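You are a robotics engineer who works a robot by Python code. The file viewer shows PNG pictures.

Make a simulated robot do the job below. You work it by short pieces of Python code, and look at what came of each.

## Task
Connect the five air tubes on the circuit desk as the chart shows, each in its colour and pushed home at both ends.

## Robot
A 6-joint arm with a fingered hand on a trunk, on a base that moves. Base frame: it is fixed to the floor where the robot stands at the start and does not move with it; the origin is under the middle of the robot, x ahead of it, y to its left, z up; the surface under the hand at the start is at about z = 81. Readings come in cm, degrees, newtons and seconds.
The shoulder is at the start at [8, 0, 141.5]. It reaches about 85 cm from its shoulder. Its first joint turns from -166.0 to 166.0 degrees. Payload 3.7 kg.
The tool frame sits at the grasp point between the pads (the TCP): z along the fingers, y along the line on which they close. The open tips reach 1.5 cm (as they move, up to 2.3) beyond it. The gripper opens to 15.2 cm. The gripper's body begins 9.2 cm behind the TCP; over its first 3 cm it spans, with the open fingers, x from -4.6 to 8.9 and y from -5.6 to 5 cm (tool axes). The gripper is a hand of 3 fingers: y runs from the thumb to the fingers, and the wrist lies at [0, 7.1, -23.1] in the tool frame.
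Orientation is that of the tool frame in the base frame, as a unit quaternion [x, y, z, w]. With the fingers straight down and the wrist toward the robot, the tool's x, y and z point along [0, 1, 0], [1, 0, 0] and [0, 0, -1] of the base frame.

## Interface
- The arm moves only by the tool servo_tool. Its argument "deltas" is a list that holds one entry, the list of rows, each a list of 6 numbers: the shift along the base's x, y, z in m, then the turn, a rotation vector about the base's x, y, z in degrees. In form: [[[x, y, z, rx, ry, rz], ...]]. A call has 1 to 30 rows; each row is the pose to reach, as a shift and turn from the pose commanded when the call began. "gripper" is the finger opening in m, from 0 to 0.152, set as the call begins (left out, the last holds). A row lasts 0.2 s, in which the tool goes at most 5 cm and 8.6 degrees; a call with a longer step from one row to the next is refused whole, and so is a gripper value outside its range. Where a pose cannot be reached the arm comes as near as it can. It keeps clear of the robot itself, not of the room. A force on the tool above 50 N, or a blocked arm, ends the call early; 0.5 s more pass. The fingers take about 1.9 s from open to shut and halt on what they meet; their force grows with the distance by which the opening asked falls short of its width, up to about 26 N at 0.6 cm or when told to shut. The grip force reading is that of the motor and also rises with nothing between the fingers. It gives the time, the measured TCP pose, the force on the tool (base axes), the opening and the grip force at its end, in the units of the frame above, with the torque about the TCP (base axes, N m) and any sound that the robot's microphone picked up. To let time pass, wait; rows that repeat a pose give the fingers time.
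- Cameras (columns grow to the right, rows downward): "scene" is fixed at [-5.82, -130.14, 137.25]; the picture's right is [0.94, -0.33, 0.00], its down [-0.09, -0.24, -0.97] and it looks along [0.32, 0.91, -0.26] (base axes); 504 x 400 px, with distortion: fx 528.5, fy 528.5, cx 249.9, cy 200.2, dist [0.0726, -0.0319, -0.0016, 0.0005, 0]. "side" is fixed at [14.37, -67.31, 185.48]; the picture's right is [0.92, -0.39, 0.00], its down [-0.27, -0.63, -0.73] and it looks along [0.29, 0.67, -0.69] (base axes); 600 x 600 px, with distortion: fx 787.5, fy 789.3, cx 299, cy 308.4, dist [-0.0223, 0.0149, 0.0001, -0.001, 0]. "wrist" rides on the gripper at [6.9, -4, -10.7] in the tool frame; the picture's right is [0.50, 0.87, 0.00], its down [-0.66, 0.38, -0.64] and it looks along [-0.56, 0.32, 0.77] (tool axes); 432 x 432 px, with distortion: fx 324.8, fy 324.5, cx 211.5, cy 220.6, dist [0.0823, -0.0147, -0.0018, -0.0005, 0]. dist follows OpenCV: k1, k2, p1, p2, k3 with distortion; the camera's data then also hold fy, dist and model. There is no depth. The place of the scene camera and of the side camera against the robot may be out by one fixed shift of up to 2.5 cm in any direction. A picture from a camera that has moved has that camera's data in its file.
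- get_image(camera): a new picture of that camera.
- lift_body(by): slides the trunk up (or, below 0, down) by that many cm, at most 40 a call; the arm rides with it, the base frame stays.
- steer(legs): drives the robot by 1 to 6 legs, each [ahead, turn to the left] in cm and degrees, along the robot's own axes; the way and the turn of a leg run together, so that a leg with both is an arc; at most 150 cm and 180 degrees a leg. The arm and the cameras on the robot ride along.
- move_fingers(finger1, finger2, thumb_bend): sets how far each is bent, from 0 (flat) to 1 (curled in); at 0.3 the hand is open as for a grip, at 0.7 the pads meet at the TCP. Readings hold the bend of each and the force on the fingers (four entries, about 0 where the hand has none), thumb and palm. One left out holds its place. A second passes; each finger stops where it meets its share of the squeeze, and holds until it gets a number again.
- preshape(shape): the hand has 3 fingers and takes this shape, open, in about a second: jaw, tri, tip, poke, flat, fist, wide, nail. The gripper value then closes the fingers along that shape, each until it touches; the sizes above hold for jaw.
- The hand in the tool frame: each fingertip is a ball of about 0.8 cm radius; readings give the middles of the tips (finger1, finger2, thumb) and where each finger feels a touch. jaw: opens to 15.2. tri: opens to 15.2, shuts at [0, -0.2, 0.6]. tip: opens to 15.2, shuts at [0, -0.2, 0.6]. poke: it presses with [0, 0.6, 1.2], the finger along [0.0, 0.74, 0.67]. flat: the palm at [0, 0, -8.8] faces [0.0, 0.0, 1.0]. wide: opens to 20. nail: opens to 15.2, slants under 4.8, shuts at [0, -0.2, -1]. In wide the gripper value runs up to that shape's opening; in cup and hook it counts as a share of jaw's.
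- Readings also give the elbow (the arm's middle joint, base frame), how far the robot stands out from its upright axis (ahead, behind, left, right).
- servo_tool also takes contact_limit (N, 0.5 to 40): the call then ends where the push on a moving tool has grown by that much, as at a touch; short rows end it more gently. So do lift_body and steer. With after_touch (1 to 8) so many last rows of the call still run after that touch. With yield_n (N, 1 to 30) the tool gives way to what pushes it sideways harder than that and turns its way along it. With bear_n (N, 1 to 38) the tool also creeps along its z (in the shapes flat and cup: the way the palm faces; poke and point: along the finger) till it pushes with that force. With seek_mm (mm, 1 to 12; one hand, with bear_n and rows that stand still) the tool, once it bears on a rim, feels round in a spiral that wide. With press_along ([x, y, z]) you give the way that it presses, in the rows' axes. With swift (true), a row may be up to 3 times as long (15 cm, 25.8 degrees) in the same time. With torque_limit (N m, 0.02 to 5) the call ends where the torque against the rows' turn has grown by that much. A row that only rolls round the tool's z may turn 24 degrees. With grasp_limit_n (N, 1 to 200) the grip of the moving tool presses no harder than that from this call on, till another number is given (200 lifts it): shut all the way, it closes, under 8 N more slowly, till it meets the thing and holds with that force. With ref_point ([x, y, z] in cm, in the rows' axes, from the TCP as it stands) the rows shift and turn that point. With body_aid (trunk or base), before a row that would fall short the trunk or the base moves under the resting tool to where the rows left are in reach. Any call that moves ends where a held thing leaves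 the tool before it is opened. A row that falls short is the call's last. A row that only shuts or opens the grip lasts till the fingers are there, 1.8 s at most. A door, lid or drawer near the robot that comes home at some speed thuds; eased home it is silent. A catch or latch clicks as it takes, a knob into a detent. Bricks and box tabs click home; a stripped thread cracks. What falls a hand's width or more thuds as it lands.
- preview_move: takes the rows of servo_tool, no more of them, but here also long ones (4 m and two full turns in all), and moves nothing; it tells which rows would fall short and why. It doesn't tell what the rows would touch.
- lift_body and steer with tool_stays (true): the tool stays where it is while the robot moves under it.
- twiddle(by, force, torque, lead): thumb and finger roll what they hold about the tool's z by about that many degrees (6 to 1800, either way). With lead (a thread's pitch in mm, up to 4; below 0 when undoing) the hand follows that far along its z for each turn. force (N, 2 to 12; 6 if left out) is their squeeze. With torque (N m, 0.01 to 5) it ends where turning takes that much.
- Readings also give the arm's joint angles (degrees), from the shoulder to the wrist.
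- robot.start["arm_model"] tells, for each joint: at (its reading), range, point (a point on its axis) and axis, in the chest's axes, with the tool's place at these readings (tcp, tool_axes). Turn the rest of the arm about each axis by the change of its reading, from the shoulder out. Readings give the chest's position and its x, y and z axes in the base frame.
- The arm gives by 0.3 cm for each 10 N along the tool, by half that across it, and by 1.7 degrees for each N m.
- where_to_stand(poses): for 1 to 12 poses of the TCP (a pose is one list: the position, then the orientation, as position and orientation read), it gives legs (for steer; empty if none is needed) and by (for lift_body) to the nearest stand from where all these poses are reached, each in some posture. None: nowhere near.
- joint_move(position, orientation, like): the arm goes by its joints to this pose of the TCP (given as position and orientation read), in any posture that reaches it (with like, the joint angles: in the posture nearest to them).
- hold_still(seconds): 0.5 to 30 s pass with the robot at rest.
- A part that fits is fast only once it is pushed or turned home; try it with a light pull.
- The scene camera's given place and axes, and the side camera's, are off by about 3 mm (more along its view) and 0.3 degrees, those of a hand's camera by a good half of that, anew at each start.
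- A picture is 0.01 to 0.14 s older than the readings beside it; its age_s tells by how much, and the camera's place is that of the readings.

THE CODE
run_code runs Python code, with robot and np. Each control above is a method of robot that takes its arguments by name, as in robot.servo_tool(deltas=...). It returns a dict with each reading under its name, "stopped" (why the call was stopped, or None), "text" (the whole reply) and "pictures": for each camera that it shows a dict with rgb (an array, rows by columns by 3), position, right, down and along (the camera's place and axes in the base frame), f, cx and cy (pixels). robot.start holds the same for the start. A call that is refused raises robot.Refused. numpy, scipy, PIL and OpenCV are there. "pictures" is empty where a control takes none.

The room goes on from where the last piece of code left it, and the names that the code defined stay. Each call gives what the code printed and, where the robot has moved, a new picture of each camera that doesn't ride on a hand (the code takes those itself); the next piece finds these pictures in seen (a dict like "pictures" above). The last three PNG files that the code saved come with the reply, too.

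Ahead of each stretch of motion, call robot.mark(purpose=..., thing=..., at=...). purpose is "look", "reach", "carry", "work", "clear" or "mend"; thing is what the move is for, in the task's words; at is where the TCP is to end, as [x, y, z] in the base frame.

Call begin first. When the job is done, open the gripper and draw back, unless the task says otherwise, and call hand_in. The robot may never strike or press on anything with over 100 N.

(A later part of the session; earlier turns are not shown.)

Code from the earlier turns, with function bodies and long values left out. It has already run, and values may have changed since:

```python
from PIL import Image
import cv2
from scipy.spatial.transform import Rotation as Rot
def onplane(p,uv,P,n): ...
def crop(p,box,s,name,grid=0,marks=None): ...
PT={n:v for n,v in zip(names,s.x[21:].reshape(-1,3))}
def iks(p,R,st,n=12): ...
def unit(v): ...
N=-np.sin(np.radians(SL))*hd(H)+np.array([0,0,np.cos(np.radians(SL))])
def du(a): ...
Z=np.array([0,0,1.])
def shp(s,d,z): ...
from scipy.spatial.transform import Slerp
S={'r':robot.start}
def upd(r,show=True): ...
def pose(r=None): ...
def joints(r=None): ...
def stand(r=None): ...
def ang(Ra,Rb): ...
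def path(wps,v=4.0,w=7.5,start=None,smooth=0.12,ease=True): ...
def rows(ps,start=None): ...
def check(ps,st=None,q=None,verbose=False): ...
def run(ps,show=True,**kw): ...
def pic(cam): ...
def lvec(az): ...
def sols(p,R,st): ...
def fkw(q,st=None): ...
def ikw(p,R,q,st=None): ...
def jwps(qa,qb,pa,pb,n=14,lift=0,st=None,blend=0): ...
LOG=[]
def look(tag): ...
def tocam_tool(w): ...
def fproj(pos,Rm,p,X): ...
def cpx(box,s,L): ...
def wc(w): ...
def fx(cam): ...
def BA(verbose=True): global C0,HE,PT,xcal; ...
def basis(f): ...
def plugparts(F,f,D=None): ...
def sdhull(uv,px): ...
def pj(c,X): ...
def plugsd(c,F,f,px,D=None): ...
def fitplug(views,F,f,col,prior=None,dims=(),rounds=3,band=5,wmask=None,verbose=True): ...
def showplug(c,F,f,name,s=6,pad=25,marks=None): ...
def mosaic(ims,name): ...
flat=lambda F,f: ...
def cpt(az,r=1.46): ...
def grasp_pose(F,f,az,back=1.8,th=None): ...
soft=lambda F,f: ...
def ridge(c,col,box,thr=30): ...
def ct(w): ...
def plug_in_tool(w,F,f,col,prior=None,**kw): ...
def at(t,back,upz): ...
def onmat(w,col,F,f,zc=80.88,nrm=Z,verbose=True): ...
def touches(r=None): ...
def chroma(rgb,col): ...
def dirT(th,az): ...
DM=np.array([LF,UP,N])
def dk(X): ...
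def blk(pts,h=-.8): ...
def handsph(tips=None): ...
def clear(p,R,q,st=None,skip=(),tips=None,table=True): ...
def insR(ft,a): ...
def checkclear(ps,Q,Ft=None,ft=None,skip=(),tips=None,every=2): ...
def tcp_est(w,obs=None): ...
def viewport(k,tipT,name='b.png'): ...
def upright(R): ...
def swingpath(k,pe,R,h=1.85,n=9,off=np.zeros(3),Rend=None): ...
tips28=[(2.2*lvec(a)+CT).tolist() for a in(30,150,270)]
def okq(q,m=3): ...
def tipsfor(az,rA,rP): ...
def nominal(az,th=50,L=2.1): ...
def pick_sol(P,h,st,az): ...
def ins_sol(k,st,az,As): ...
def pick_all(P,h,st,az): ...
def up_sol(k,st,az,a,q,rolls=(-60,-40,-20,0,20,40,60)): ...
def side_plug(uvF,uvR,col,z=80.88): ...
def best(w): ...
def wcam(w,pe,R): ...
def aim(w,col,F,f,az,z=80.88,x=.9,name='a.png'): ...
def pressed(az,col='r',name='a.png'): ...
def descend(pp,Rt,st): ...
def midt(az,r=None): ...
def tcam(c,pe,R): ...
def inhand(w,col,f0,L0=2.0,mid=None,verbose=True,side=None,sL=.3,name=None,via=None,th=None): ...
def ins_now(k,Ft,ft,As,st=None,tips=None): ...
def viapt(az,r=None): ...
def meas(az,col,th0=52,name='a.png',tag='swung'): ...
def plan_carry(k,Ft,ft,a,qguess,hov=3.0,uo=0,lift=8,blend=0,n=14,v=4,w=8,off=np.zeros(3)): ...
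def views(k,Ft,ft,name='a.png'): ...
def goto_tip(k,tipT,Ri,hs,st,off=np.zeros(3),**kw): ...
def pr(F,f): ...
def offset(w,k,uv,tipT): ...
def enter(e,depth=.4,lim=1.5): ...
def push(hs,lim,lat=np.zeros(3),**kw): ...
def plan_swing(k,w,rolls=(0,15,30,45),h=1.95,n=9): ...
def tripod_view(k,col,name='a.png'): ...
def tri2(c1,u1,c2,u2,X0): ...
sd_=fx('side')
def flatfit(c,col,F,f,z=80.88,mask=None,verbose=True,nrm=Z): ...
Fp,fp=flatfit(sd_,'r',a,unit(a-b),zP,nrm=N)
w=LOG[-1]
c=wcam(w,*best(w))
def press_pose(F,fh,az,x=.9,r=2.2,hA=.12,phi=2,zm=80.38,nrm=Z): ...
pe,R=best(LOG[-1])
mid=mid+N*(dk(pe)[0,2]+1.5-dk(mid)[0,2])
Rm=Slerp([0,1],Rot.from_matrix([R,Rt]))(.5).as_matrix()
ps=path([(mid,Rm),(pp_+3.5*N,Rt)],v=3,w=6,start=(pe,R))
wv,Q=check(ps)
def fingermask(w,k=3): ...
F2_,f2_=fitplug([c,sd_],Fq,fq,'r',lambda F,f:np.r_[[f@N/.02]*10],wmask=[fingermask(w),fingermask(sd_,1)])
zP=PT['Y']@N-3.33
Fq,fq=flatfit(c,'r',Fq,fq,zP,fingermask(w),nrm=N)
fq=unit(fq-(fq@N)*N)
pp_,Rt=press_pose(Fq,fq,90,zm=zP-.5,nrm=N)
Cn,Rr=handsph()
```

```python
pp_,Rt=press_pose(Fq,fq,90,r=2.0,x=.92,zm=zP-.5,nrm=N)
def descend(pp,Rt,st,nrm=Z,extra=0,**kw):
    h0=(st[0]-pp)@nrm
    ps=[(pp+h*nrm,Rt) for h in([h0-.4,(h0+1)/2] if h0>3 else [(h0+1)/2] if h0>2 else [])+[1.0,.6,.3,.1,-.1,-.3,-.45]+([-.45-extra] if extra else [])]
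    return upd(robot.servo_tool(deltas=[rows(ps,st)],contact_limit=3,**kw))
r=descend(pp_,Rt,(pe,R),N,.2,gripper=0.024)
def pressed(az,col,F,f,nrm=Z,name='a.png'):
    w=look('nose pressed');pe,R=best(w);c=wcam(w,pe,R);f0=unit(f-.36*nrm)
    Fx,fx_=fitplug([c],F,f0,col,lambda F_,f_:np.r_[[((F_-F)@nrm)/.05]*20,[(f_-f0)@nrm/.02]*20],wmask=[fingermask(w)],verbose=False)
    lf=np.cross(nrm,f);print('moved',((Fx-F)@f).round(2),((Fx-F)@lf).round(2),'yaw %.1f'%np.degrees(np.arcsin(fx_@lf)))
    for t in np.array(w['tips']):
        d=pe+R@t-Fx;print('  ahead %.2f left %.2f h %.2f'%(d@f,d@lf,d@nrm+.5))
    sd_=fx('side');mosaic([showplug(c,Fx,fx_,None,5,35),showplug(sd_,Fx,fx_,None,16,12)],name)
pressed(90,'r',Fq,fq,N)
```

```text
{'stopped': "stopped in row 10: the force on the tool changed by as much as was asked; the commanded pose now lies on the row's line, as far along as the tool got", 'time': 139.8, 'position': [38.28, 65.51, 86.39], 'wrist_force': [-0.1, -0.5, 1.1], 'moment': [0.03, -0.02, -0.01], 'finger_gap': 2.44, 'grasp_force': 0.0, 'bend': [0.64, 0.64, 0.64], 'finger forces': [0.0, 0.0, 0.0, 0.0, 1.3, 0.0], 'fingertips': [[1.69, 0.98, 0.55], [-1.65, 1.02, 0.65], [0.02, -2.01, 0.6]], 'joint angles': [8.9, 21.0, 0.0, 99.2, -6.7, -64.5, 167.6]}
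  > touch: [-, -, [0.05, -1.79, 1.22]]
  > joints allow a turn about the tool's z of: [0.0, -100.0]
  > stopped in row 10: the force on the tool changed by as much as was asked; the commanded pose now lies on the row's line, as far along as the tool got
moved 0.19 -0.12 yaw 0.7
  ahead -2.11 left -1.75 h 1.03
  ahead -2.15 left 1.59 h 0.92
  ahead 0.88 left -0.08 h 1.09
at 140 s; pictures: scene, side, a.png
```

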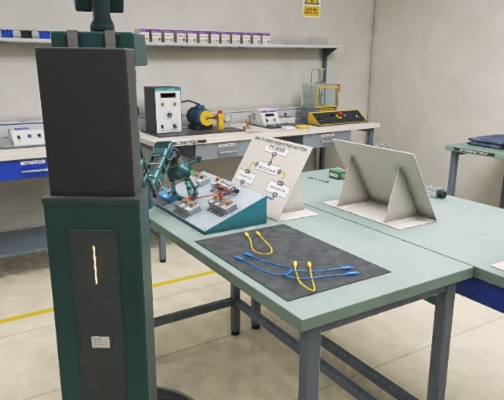

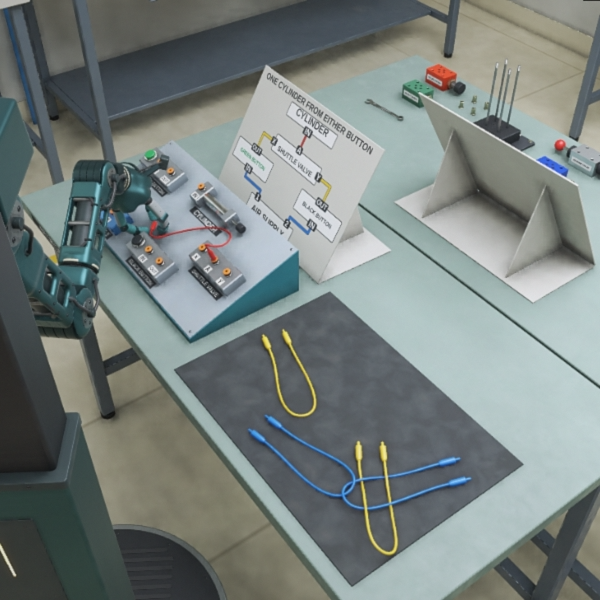

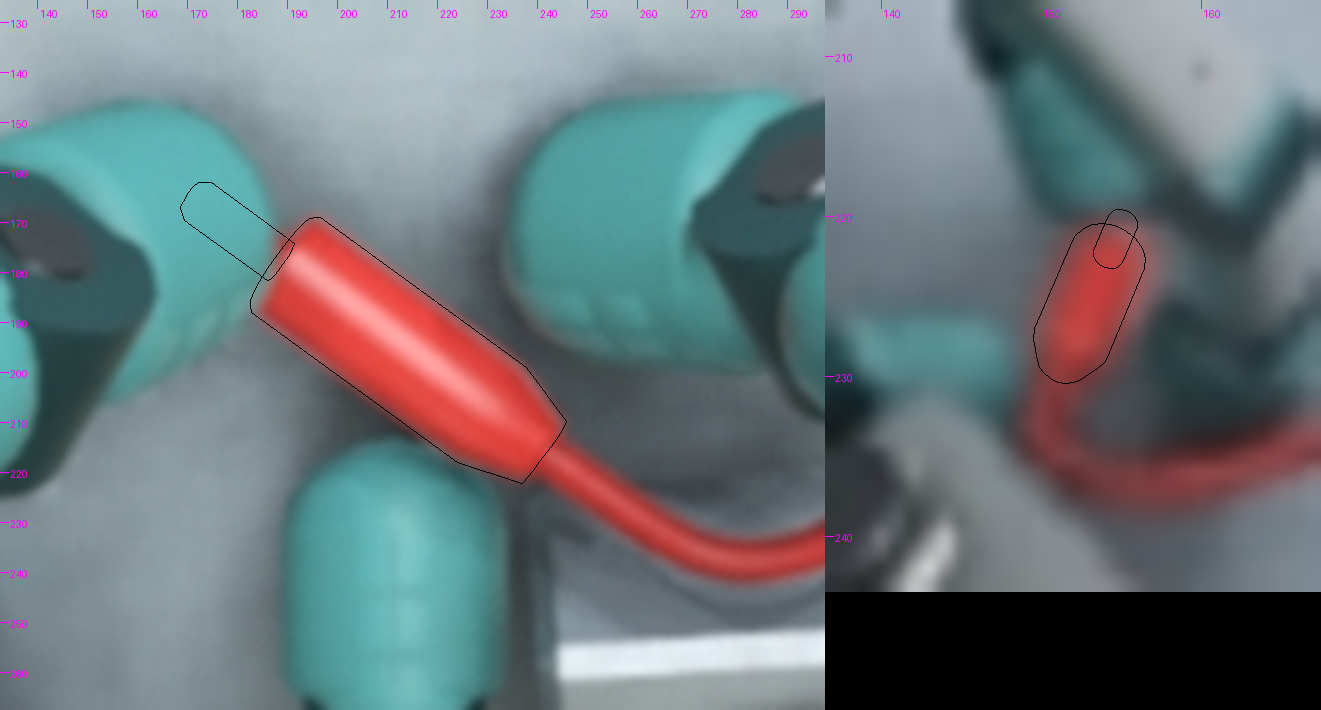

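```python
r=upd(robot.move_fingers(finger1=.70,finger2=.70))
w=look('pinched');im1=crop(w,(150,120,290,260),5,None,10)
ff=r['finger forces']
if ff[1]>2 and ff[0]>2:
    robot.mark(purpose='carry',thing='red tube to cylinder IN',at=(PT['Cyl']+2*N).tolist())
    r=upd(robot.servo_tool(deltas=[[[*(h*N/100).tolist(),0,0,0] for h in(.4,1.2,2.0,2.5)]]))
    w=look('lifted');im2=crop(w,(150,120,290,260),5,None,10);mosaic([im1,im2],'a.png')
else: im1.save('a.png')
```

```text
{'stopped': None, 'time': 141.1, 'position': [38.0, 65.48, 86.5], 'wrist_force': [-2.9, -0.6, 4.9], 'moment': [-0.03, 0.09, -0.02], 'finger_gap': 1.39, 'grasp_force': 10.9, 'bend': [0.67, 0.66, 0.64], 'finger forces': [7.9, 13.2, 0.1, 0.0, 0.2, 0.0], 'fingertips': [[1.14, 0.6, 0.87], [-1.09, 0.58, 0.91], [0.03, -2.05, 0.62]], 'joint angles': [8.8, 21.2, 0.0, 99.5, -6.7, -65.1, 167.6]}
  > mean force: [-1.78, -0.68, 3.79]
  > touch: [[0.5, 0.57, 0.87], [-0.6, 0.78, 1.29], [0.04, -1.47, 0.93]]
{'stopped': None, 'time': 142.3, 'position': [37.44, 65.17, 88.76], 'wrist_force': [-0.8, 0.1, -0.9], 'moment': [0.02, -0.01, 0.01], 'finger_gap': 1.46, 'grasp_force': 7.4, 'bend': [0.67, 0.67, 0.64], 'finger forces': [7.3, 7.1, 0.0, 0.0, 0.3, 0.0], 'fingertips': [[1.12, 0.6, 0.78], [-1.01, 0.48, 0.97], [0.03, -2.05, 0.62]], 'joint angles': [8.1, 21.5, 0.0, 104.4, -7.0, -70.2, 167.5]}
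  > touch: [[0.49, 0.71, 0.84], [-0.56, 0.58, 0.93], -]
  > joints allow a turn about the tool's z of: [0.0, -90.0]
at 142 s; pictures: scene, side, a.png
```

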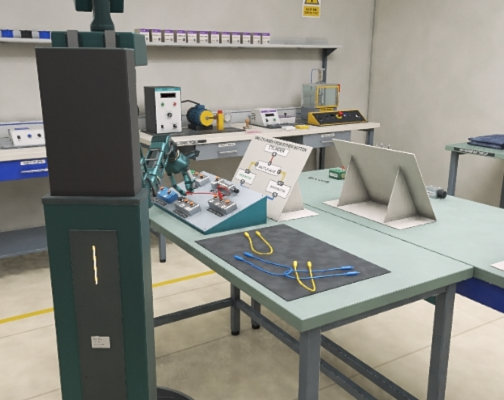

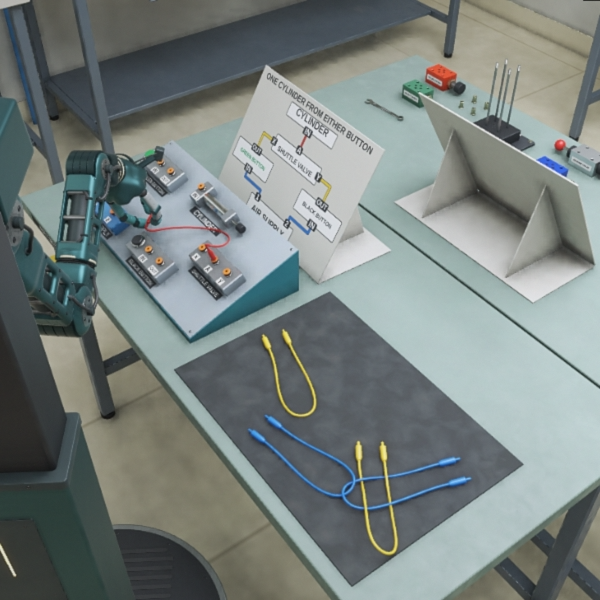

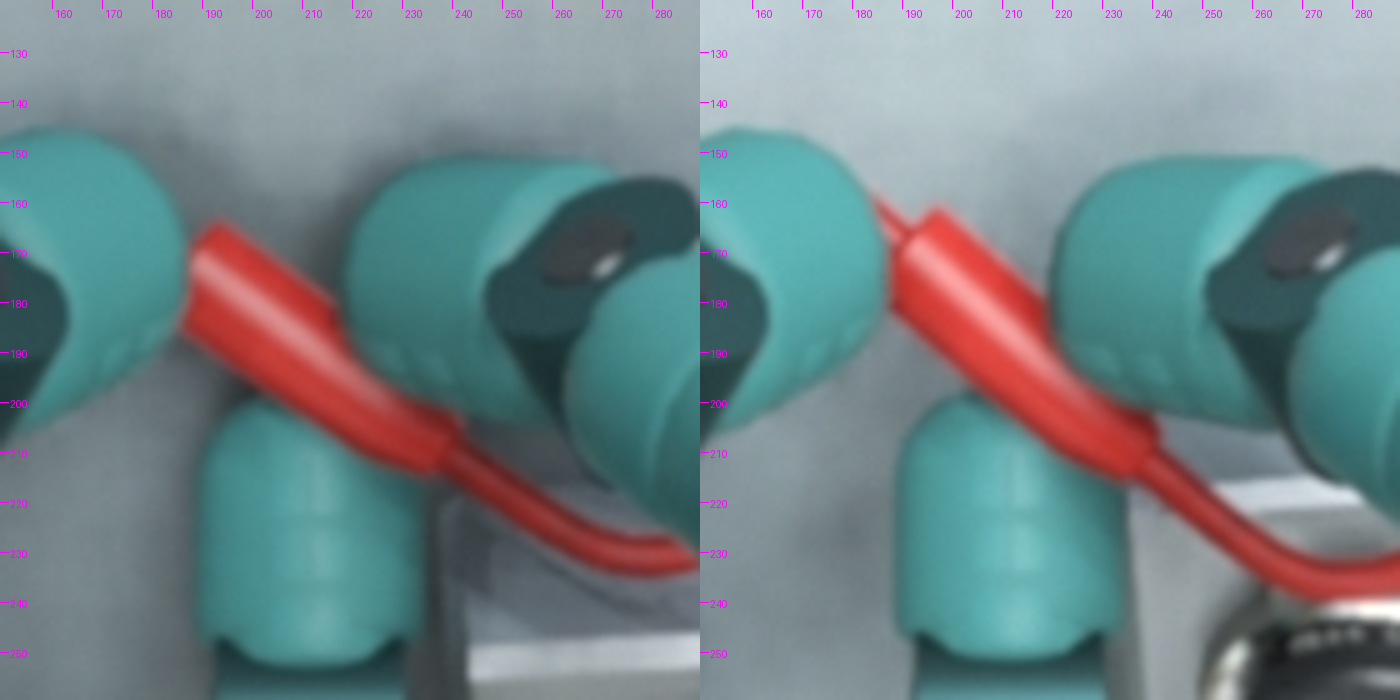

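```python
r=upd(robot.move_fingers(thumb_bend=.678))
AI={330:(1,0,2),210:(0,1,2),90:(2,0,1)}
def midt(az,r=None):
    t=touches(r);_,i,j=AI[az];return (np.array(t[i])+np.array(t[j]))/2
def viapt(az,r=None):
    r=r or S['r'];t=touches(r);i=AI[az][0]
    if t[i] is None: return None
    t=np.array(t[i]);return t+.45*unit(t-np.array(r['fingertips'][i]))
def meas(az,col,th0=52,name='a.png',tag='swung',useside=False):
    w=look(tag);v=viapt(az);m=midt(az);print('mid',m,'via',v)
    f0=dirT(th0,az+180)
    Ft,ft=inhand(w,col,f0,2.1,m,side=fx('side') if useside else None)
    pe,R=best(w);sd_=fx('side');M=pj(sd_,pe+np.array([Ft,Ft+.96*ft,Ft-2.8*ft])@R.T);u=M[0].astype(int)
    mosaic([showplug(ct(w),Ft,ft,None,5,35),crop(sd_,(u[0]-22,u[1]-20,u[0]+18,u[1]+15),16,None,10,marks=M)],name)
    return Ft,ft
try: Ft,ft=meas(90,'r')
except Exception as e:
    print(e);crop(look('x'),(150,120,290,260),5,'a.png',10)
```

```text
{'stopped': None, 'time': 143.3, 'position': [37.44, 65.18, 88.75], 'wrist_force': [0.5, -0.6, -0.7], 'moment': [-0.02, 0.03, -0.03], 'finger_gap': 0.24, 'grasp_force': 7.2, 'bend': [0.68, 0.66, 0.69], 'finger forces': [6.4, 6.2, 0.0, 0.1, 2.8, 0.1], 'fingertips': [[1.01, 0.59, 0.74], [-1.12, 0.63, 0.99], [0.02, -0.82, 0.5]], 'joint angles': [8.2, 21.5, 0.0, 104.3, -7.0, -70.2, 167.5]}
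  > mean force: [-0.17, 0.0, -0.24]
  > touch: [[0.51, 0.6, 0.78], [-0.48, 0.55, 0.86], [0.07, -0.37, 1.08]]
mid [0.02 0.57 0.82] via [ 0.1  -0.09  1.43]
F [ 0.11 -0.82  2.03] tip [ 0.19 -1.45  2.6 ] theta 48.3 az -83.0 L 1.85 off [0.07 0.03 0.02]
at 143 s; pictures: scene, side, a.png
```

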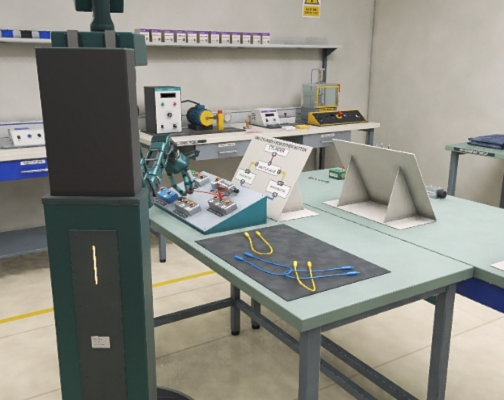

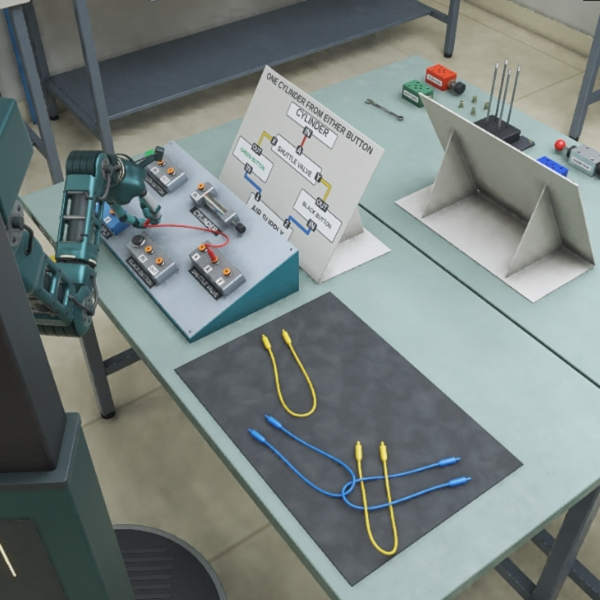

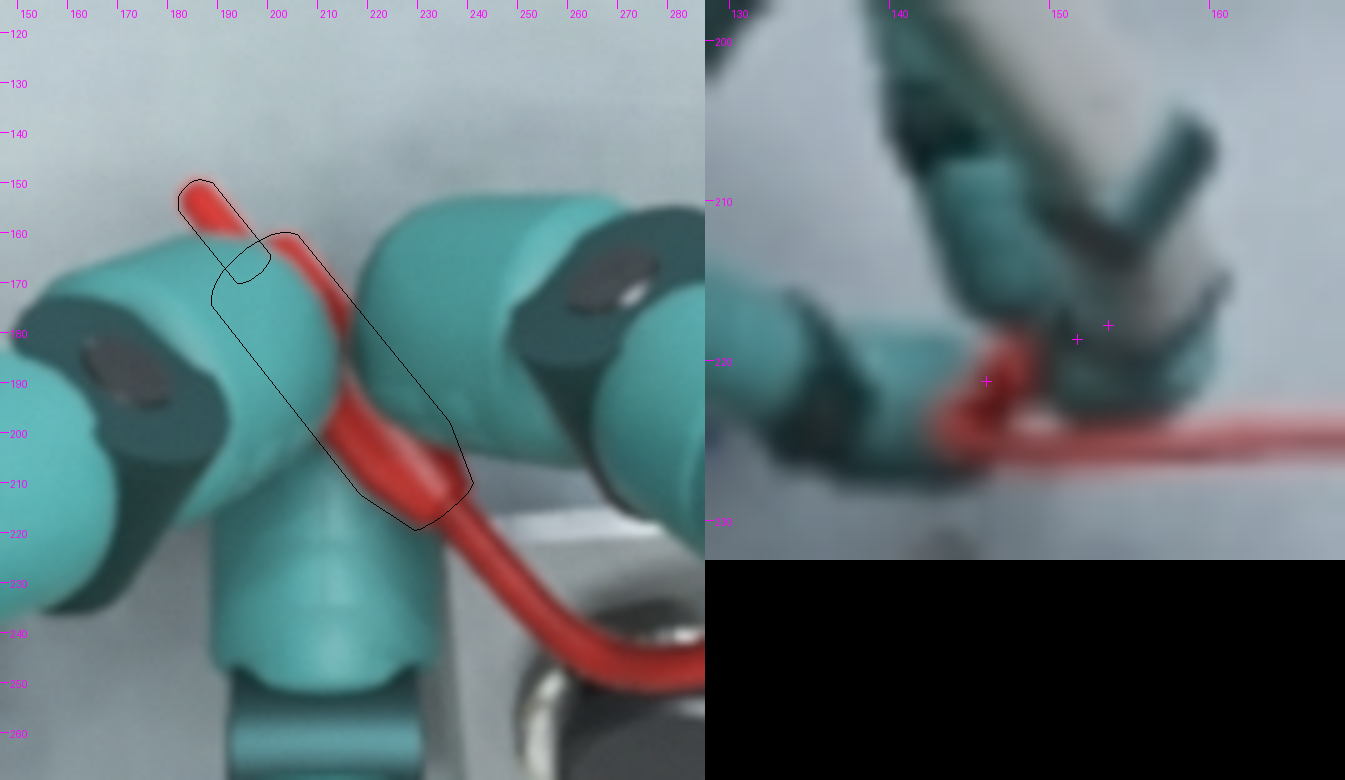

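```python
def pivot_ok(k,Ft,ft,a,q,rolls=(-45,-30,-15,0,15,30,45),st=None):
    R=insR(ft,a);out=[]
    for ro in rolls:
        Ru=Rot.from_rotvec(np.radians(ro)*N).as_matrix()@upright(R);Rh=Slerp([0,1],Rot.from_matrix([R,Ru]));qq=np.array(q,float);ok=True;m=Ft-2*ft
        for t in np.linspace(0,1,6):
            Rr=Rh(t).as_matrix();qq,e=ikw(PT[k]+2.6*N-Rr@m,Rr,qq,st)
            if e>.1 or not okq(qq,2): ok=False;break
        if ok: out.append((ro,qq.round().astype(int).tolist()))
    return out
for a in(105,115,125,135):
    Ri=insR(ft,a);p=PT['Cyl']+.5*N-Ri@Ft
    for q in iks(p,Ri,stand()):
        if okq(q): print(a,q.round(),clear(p,Ri,q,skip=['Cyl']),pivot_ok('Cyl',Ft,ft,a,q,(-15,0)))
```

```text
125 [  5.  59.  38. -22. -91. 102.] [(1.5, 'box4', 14), (2.6, 'box1', 18), (3.7, 'Gout', 18)] [(-15, [24, 50, 74, 30, -102, 101]), (0, [24, 53, 67, 30, -109, 88])]
135 [  4.  52.  52. -24. -97.  90.] [(1.4, 'box4', 14), (3.1, 'box1', 18), (4.3, 'box5', 14)] [(-15, [24, 52, 70, 31, -106, 93])]
at 143 s; pictures: none, as the robot has not moved
```

```python
a_=127
def plan_carry(k,Ft,ft,a,qguess,hov=3.0,uo=0,lift=8,blend=0,n=14,v=4,w=8,off=np.zeros(3),start=None):
    Ri=insR(ft,a);tipT=Ft+.96*ft;ph=PT[k]+hov*N+uo*du(a)+off-Ri@tipT
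    qb,e=ikw(ph,Ri,np.array(qguess,float));print('end q',qb.round(),e)
    st=start or best(LOG[-1]);W=jwps(joints(),qb,st[0],ph,n=n,lift=lift,blend=blend)
    ps=path(W,v=v,w=w,start=st);wv,Q=check(ps);checkclear(ps,Q,Ft,ft,every=1);return ps,Ri,ph,st
ps,Ri,ph,st_=plan_carry('Cyl',Ft,ft,a_,[5,58,40,-22,-92,100],hov=1.3,lift=4,blend=1,v=2.5,w=7)
def runs(ps,st,**kw):
    while len(ps)>30:
        m=len(ps)//2 if len(ps)<=60 else 30
        r=upd(robot.servo_tool(deltas=[rows(ps[:m],st)],**kw),False)
        if r['stopped']: return upd(r,True)
        st=ps[m-1];ps=ps[m:]
    return upd(robot.servo_tool(deltas=[rows(ps,st)],**kw))
```

```text
end q [  4.  57.  46. -23. -97.  98.] 0.002390692832687155
rows 16 worst 0.0 maxstep 5.0 min [  4.  22.  46. -23. -98.  98.] max [  8.  57. 104.  -7. -70. 168.] end [  4.  57.  46. -23. -97.  98.]
clear [((1.3, 'box2', 7), 0), ((2.2, 'box2', 7), 1), ((2.4, 'Cyl', 14), 15), ((2.6, 'Cyl', 14), 14)]
tip over ports plane [[26.3, -2.0, -1.8], [25.6, 0.9, 0.9], [24.9, 3.8, 2.8], [24.3, 6.2, 3.4], [23.6, 8.0, 2.5], [23.2, 9.1, 1.4], [23.2, 9.1, 1.4]]
at 143 s; pictures: none, as the robot has not moved
```

```python
robot.mark(purpose='carry',thing='red tube to cylinder IN',at=(ph-1.6*N).tolist())
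r=runs(ps,st_)
def views(k,Ft,ft,name='a.png'):
    w=look('at '+k);pe,R=best(w);c=wcam(w,pe,R);sd_=fx('side');sc_=fx('scene')
    M=np.array([pe+R@(Ft+.96*ft),pe+R@Ft,PT[k]]);print('tip-port (a,b,h)',(M[0]-M[2])@DM.T,'dir',(R@ft)@DM.T)
    o=[]
    for cam,hw,s in((c,40,8),(sd_,16,20),(sc_,12,26)):
        m=pj(cam,M);u=((m[0]+m[2])/2).astype(int);print(m.round(1).tolist());o.append(crop(cam,(u[0]-hw,u[1]-hw,u[0]+hw,u[1]+hw),s,None,5,marks=m))
    mosaic(o,name);return w,c,sd_,sc_
w,c,sd_,sc_=views('Cyl',Ft,ft)
Image.fromarray(w['rgb']).resize((864,864),Image.BICUBIC).save('c.png')
```

```text
{'stopped': None, 'time': 146.9, 'position': [47.28, 66.32, 96.39], 'wrist_force': [0.6, -0.8, -0.7], 'moment': [-0.02, 0.02, -0.01], 'finger_gap': 0.85, 'grasp_force': 7.8, 'bend': [0.68, 0.66, 0.66], 'finger forces': [7.6, 7.8, 0.0, 0.0, 0.1, 0.0], 'fingertips': [[0.96, 0.54, 0.75], [-1.09, 0.73, 0.96], [-0.02, -1.63, 0.61]], 'joint angles': [4.2, 57.6, 0.0, 44.9, -22.8, -96.7, 98.1]}
  > touch: [[0.39, 0.67, 0.88], [-0.58, 0.68, 0.9], -]
  > joints allow a turn about the tool's z of: [80.0, -10.0]
tip-port (a,b,h) [ 0.22 -0.19  1.2 ] dir [-0. -0. -1.]
[[184.8, 151.7], [197.1, 167.2], [174.0, 132.5]]
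[[196.5, 181.0], [194.8, 177.9], [200.0, 184.8]]
[[214.5, 174.2], [213.8, 172.1], [216.1, 176.8]]
at 147 s; pictures: scene, side, a.png, c.png
```

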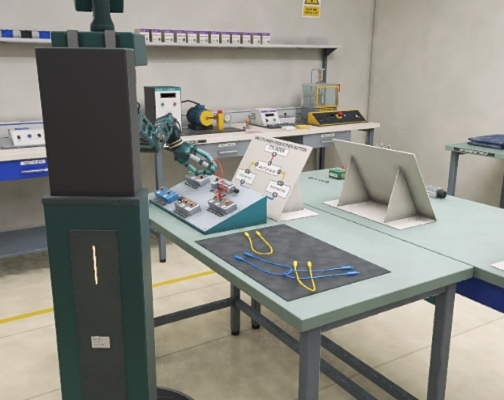

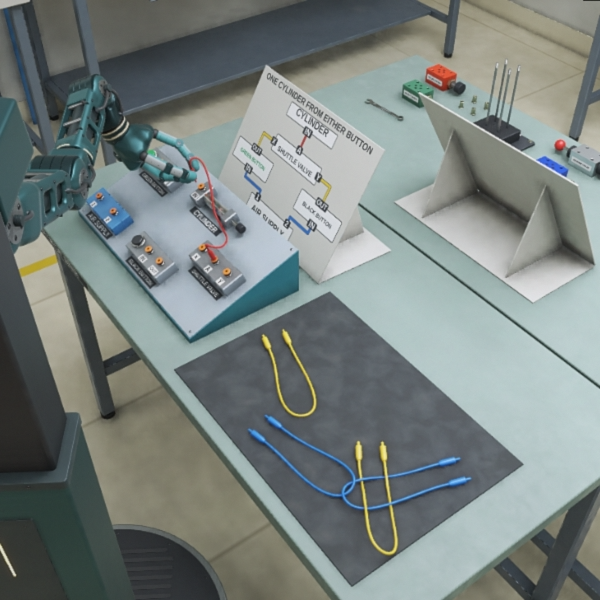

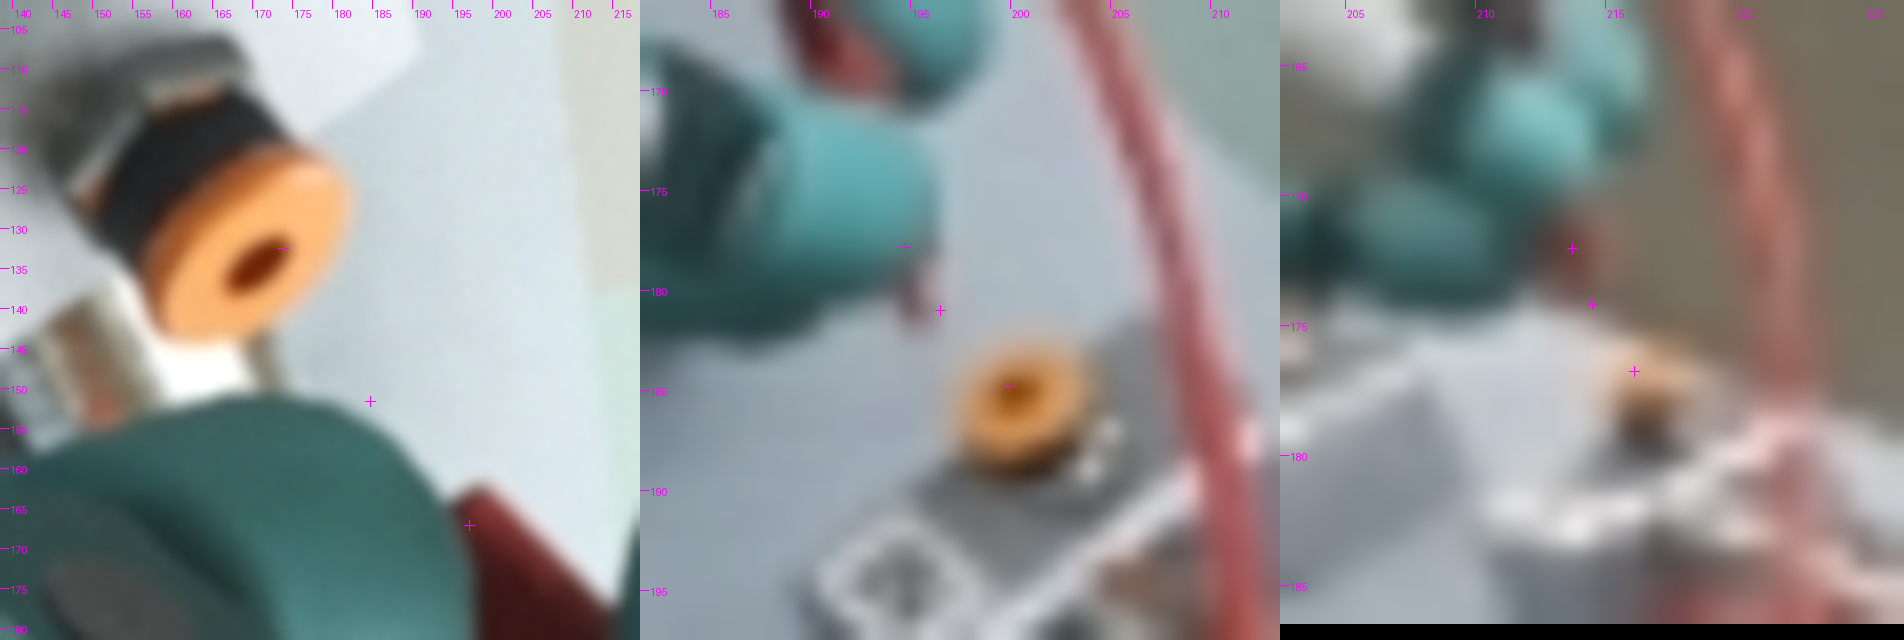

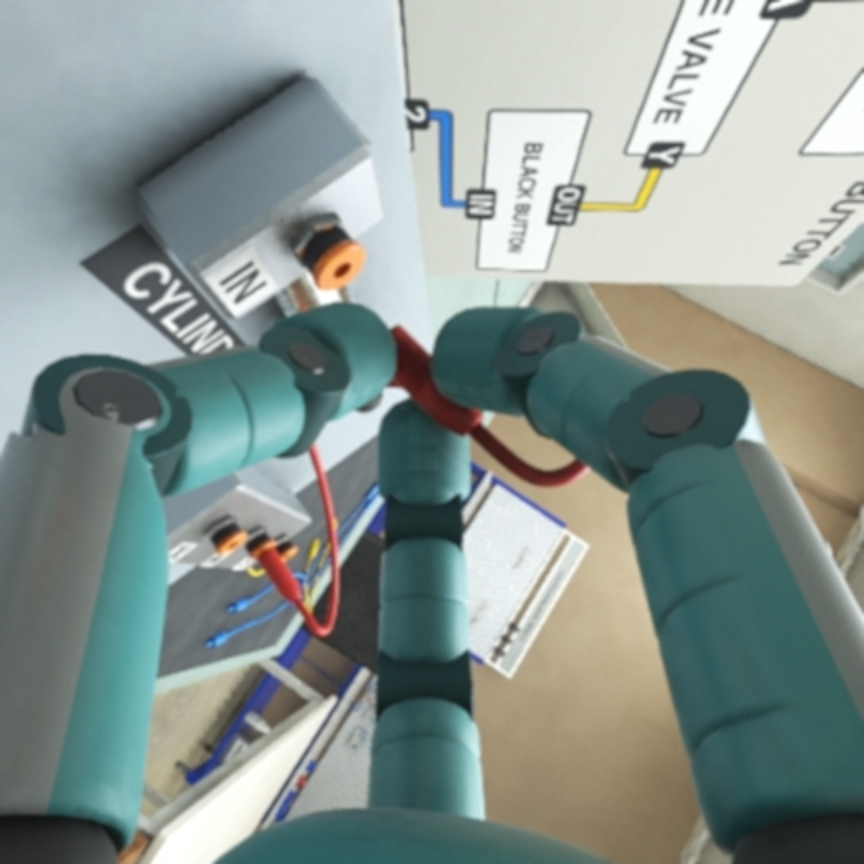

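```python
e,x,R=offset(w,'Cyl',(170.6,134.6),Ft+.96*ft)
def shiftcam(c,X,uv):
    q=dict(c);d=np.array(uv)-pj(c,X)[0];q['cx']=c['cx']+d[0];q['cy']=c['cy']+d[1];return q
sd2=shiftcam(sd_,PT['Cyl'],(200.35,185.2));print(pj(sd2,PT['Cyl']))
m=midt(90);print(m)
for th in(45,55,65):
    F,f=inhand(w,'r',dirT(th,275),1.9,m,th=th,verbose=True);print('   side tip',pj(sd2,x+R@(F+.9*f)),'scene',pj(sc_,x+R@(F+.9*f)))
F,f=inhand(w,'r',dirT(58,275),1.9,m)
mosaic([showplug(ct(w),F,f,None,7,15),showplug(tcam(sd2,x,R),F,f,None,24,6),crop(sd_,(188,172,204,190),36,None,2)],'a.png')
```

```text
tip-port [ 0.24 -0.01  1.23] (readings only [ 0.22 -0.19  1.2 ] )
[[200.35 185.2 ]]
[-0.09  0.68  0.89]
F [-0.35 -0.78  2.31] tip [-0.43 -1.38  2.91] theta 45.3 az -98.0 L 2.05 off [0.05 0.01 0.02]
   side tip [[198.04 183.11]] scene [[215.05 174.64]]
F [-0.18 -0.96  2.04] tip [-0.19 -1.66  2.53] theta 54.9 az -90.8 L 2.01 off [ 0.06 -0.   -0.  ]
   side tip [[196.22 182.27]] scene [[214.12 174.5 ]]
F [ 0.   -1.1   1.73] tip [ 0.08 -1.87  2.09] theta 64.9 az -84.4 L 1.97 off [ 0.07  0.   -0.01]
   side tip [[194.29 181.  ]] scene [[213.16 174.1 ]]
F [-0.27 -0.87  2.19] tip [-0.32 -1.52  2.74] theta 49.8 az -94.3 L 2.03 off [0.06 0.   0.01]
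at 147 s; pictures: a.png
```

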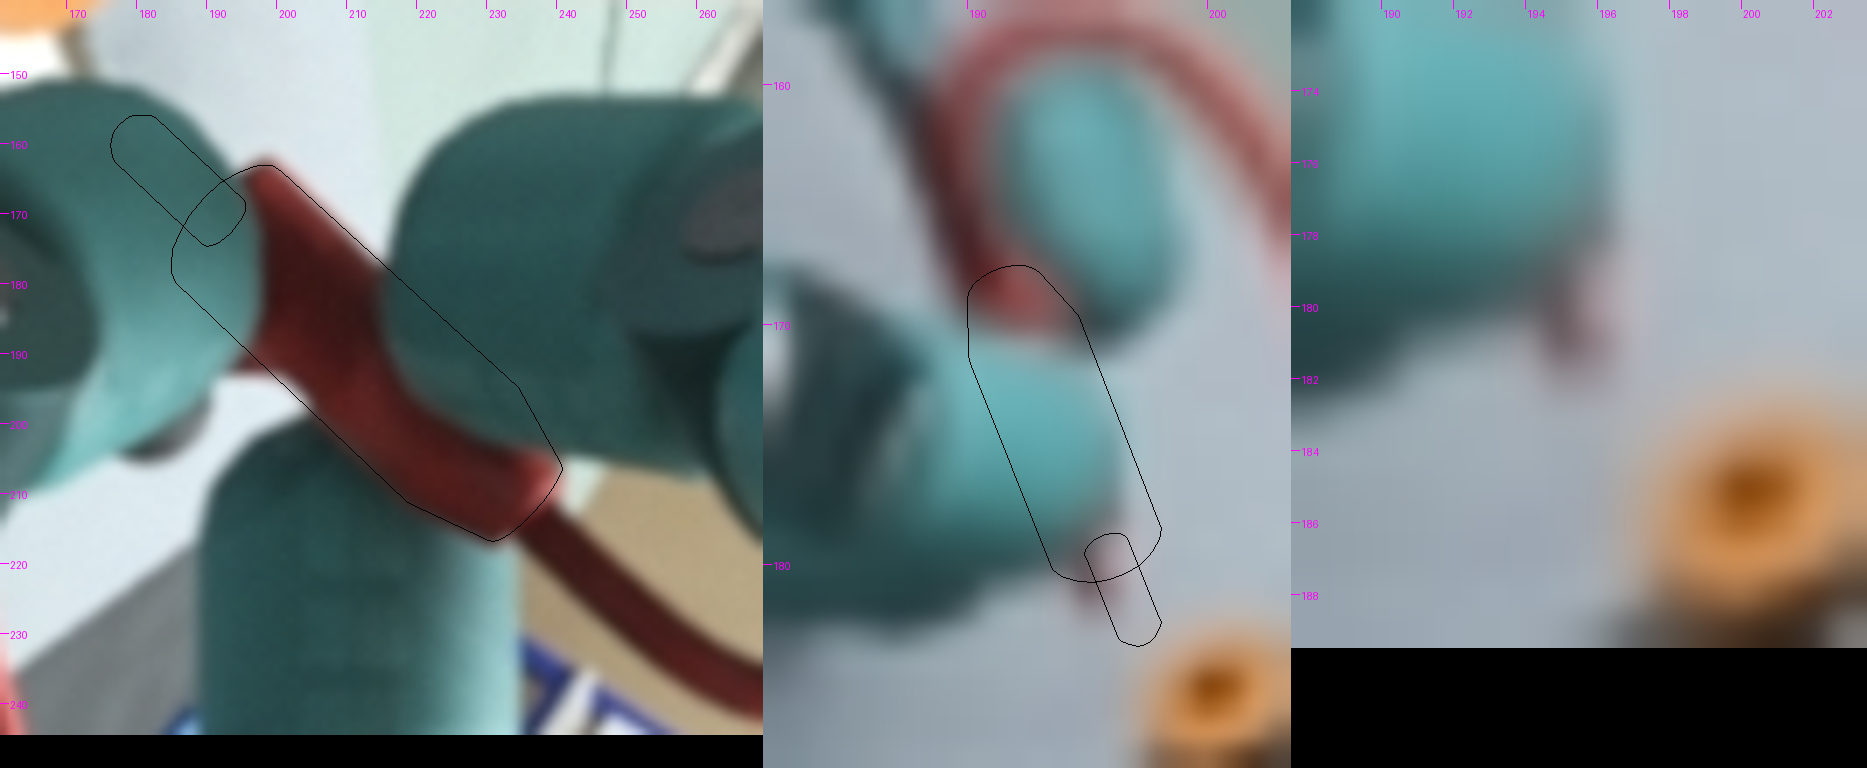

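```python
Ft,ft=inhand(w,'r',dirT(59,272),1.9,m,th=59);tipT=Ft+.96*ft
for a in(127,133):
    Ri=insR(ft,a);p=PT['Cyl']+.5*N-Ri@Ft;q,e=ikw(p,Ri,joints())
    print(a,q.round(),e,clear(p,Ri,q,skip=['Cyl']),pivot_ok('Cyl',Ft,ft,a,q,(-25,-15,0)),np.degrees(Rot.from_matrix(Ri@R.T).as_rotvec()))
    Cn,Rr=handsph();print(np.c_[dk(p+Cn@Ri.T)-dk(PT['Cyl']),Rr][14:21].round(1).tolist())
```

```text
F [-0.1  -1.03  1.92] tip [-0.08 -1.75  2.36] theta 58.9 az -88.1 L 1.99 off [ 0.06 -0.   -0.01]
127 [  2.  67.  13. -35. -78. 116.] 0.26656736346466386 [(0.7, 'box1', 18), (0.7, 'box4', 14), (2.4, 'Gin', 25)] [] [ -2.03 -10.71  -4.94]
[[1.2, -0.8, 0.7, 1.0], [2.3, -1.7, 0.6, 1.0], [3.5, -2.6, 0.5, 1.2], [4.7, -3.5, 0.6, 1.0], [6.0, -4.5, 0.7, 1.3], [7.4, -5.6, 2.2, 1.1], [8.8, -6.6, 3.8, 1.2]]
133 [  1.  57.  35. -35. -86. 104.] 0.005508250159969663 [(0.7, 'box4', 14), (1.1, 'box1', 18), (2.5, 'Gin', 25)] [(-25, [24, 48, 76, 29, -98, 107]), (-15, [24, 50, 72, 30, -103, 99]), (0, [24, 54, 66, 30, -110, 86])] [ -3.47 -11.34   0.86]
[[1.1, -0.9, 0.7, 1.0], [2.1, -1.9, 0.6, 1.0], [3.2, -2.9, 0.5, 1.2], [4.3, -4.0, 0.6, 1.0], [5.5, -5.1, 0.7, 1.3], [6.8, -6.3, 2.2, 1.1], [8.1, -7.5, 3.8, 1.2]]
at 147 s; pictures: none, as the robot has not moved
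```

```python
a_=135;Ri=insR(ft,a_);tip0=x+R@tipT;tip1=PT['Cyl']+.55*N
Rh=Slerp([0,1],Rot.from_matrix([R,Ri]))
ps=[(tip0+(tip1-tip0)*t-Rh(t).as_matrix()@tipT,Rh(t).as_matrix()) for t in(.15,.5,.85,1,1)]
wv,Q=check(ps)
r=runs(ps,(x,R),contact_limit=3)
w,c,sd_,sc_=views('Cyl',Ft,ft)
```

```text
rows 5 worst 0.0 maxstep 4.0 min [  1.  53.  43. -35. -97.  98.] max [  4.  58.  45. -23. -90. 100.] end [  1.  53.  43. -35. -90. 100.]
{'stopped': None, 'time': 148.1, 'position': [47.47, 66.21, 95.46], 'wrist_force': [-0.6, -0.9, -0.4], 'moment': [0.0, -0.01, 0.01], 'finger_gap': 0.75, 'grasp_force': 7.4, 'bend': [0.68, 0.66, 0.67], 'finger forces': [7.6, 7.6, 0.0, 0.0, 0.0, 0.1], 'fingertips': [[0.86, 0.5, 0.76], [-1.17, 0.67, 0.97], [0.05, -1.53, 0.56]], 'joint angles': [1.1, 53.4, 0.0, 43.3, -35.0, -90.1, 99.8]}
  > touch: [[0.42, 0.69, 0.84], [-0.58, 0.62, 0.93], -]
  > joints allow a turn about the tool's z of: [70.0, -10.0]
tip-port (a,b,h) [-0.15 -0.13  0.42] dir [-0.01  0.   -1.  ]
[[175.5, 156.0], [190.8, 170.1], [170.7, 146.5]]
[[199.1, 184.2], [197.3, 181.1], [200.0, 184.8]]
[[215.7, 176.1], [214.9, 173.9], [216.1, 176.8]]
at 148 s; pictures: scene, side, a.png
```

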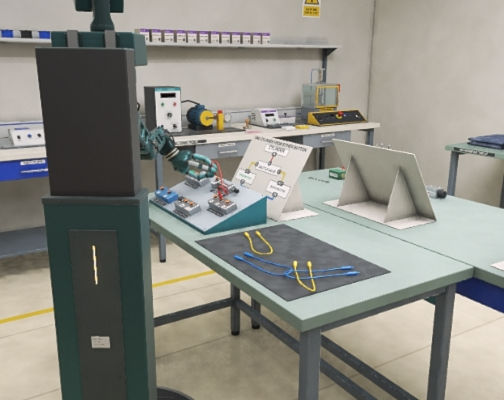

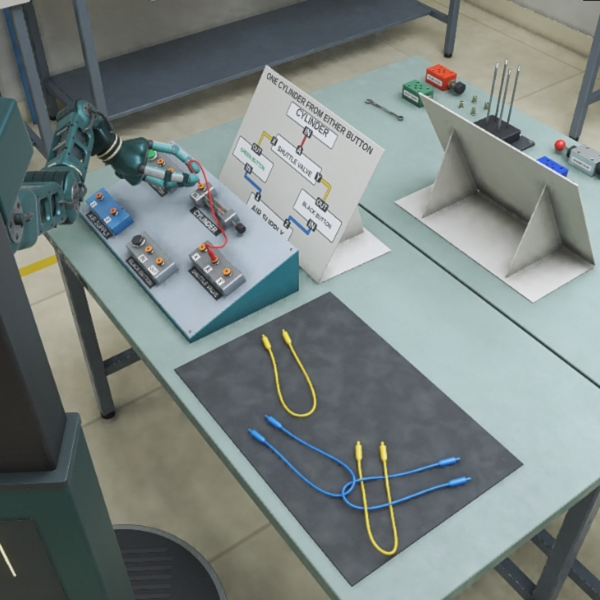

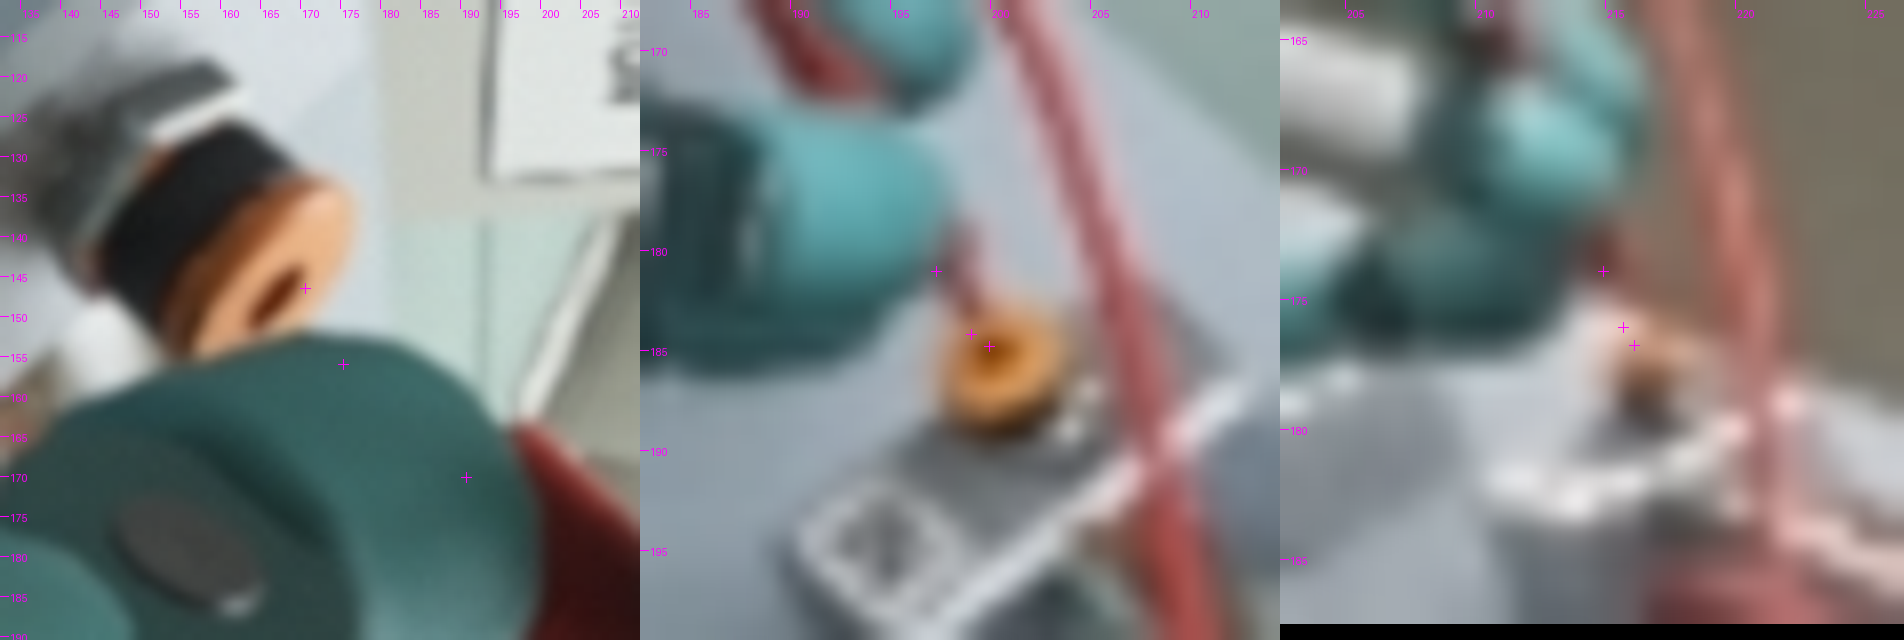

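```python
m=midt(90);Ft,ft=inhand(w,'r',ft,1.95,m,th=58.5);tipT=Ft+.96*ft
e,x,R=offset(w,'Cyl',(167.1,147.3),tipT);print(pj(shiftcam(sd_,PT['Cyl'],(200.35,185.2)),np.array([x+R@tipT,x+R@(tipT-.5*ft)])))
e2=e.copy();e2[:2]*=.7
def enter(e,depth=.4,lim=1.5):
    hs=[max(e[2]-.15,.25),.1]+list(np.arange(-.1,-depth,-.2))+[-depth,-depth]
    return upd(robot.servo_tool(deltas=[[[*((np.array([-e[0],-e[1],h-e[2]])@DM)/100).tolist(),0,0,0] for h in hs]],contact_limit=lim))
r=enter(e2,.8,4.5);print(np.array(r['wrist_force'])@DM.T)
w,c,sd_,sc_=views('Cyl',Ft,ft)
```

```text
F [-0.11 -1.01  1.89] tip [-0.09 -1.74  2.34] theta 58.4 az -88.1 L 1.95 off [0.08 0.01 0.01]
tip-port [-0.14 -0.01  0.53] (readings only [-0.15 -0.15  0.44] )
[[199.71 183.83]
 [198.77 182.21]]
{'stopped': "stopped in row 8: the force on the tool changed by as much as was asked; the commanded pose now lies on the row's line, as far along as the tool got", 'time': 150.3, 'position': [47.86, 66.52, 94.78], 'wrist_force': [-0.2, -0.2, 2.7], 'moment': [-0.04, -0.04, -0.01], 'finger_gap': 0.67, 'grasp_force': 7.6, 'bend': [0.69, 0.65, 0.67], 'finger forces': [7.2, 7.4, 0.0, 0.0, 0.0, 0.0], 'fingertips': [[0.84, 0.47, 0.74], [-1.17, 0.67, 0.97], [0.05, -1.53, 0.56]], 'joint angles': [1.3, 55.3, 0.0, 37.4, -35.1, -86.7, 101.9]}
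  > touch: [[0.25, 0.57, 0.82], [-0.74, 0.66, 0.88], -]
  > joints allow a turn about the tool's z of: [70.0, -10.0]
  > stopped in row 8: the force on the tool changed by as much as was asked; the commanded pose now lies on the row's line, as far along as the tool got
[-0.15  0.7   2.62]
tip-port (a,b,h) [ 0.15 -0.01 -0.35] dir [-0.01  0.01 -1.  ]
[[175.7, 156.6], [191.0, 170.7], [181.6, 162.8]]
[[200.2, 185.7], [198.4, 182.6], [200.0, 184.8]]
[[216.2, 177.5], [215.4, 175.4], [216.1, 176.8]]
at 150 s; pictures: scene, side, a.png
```

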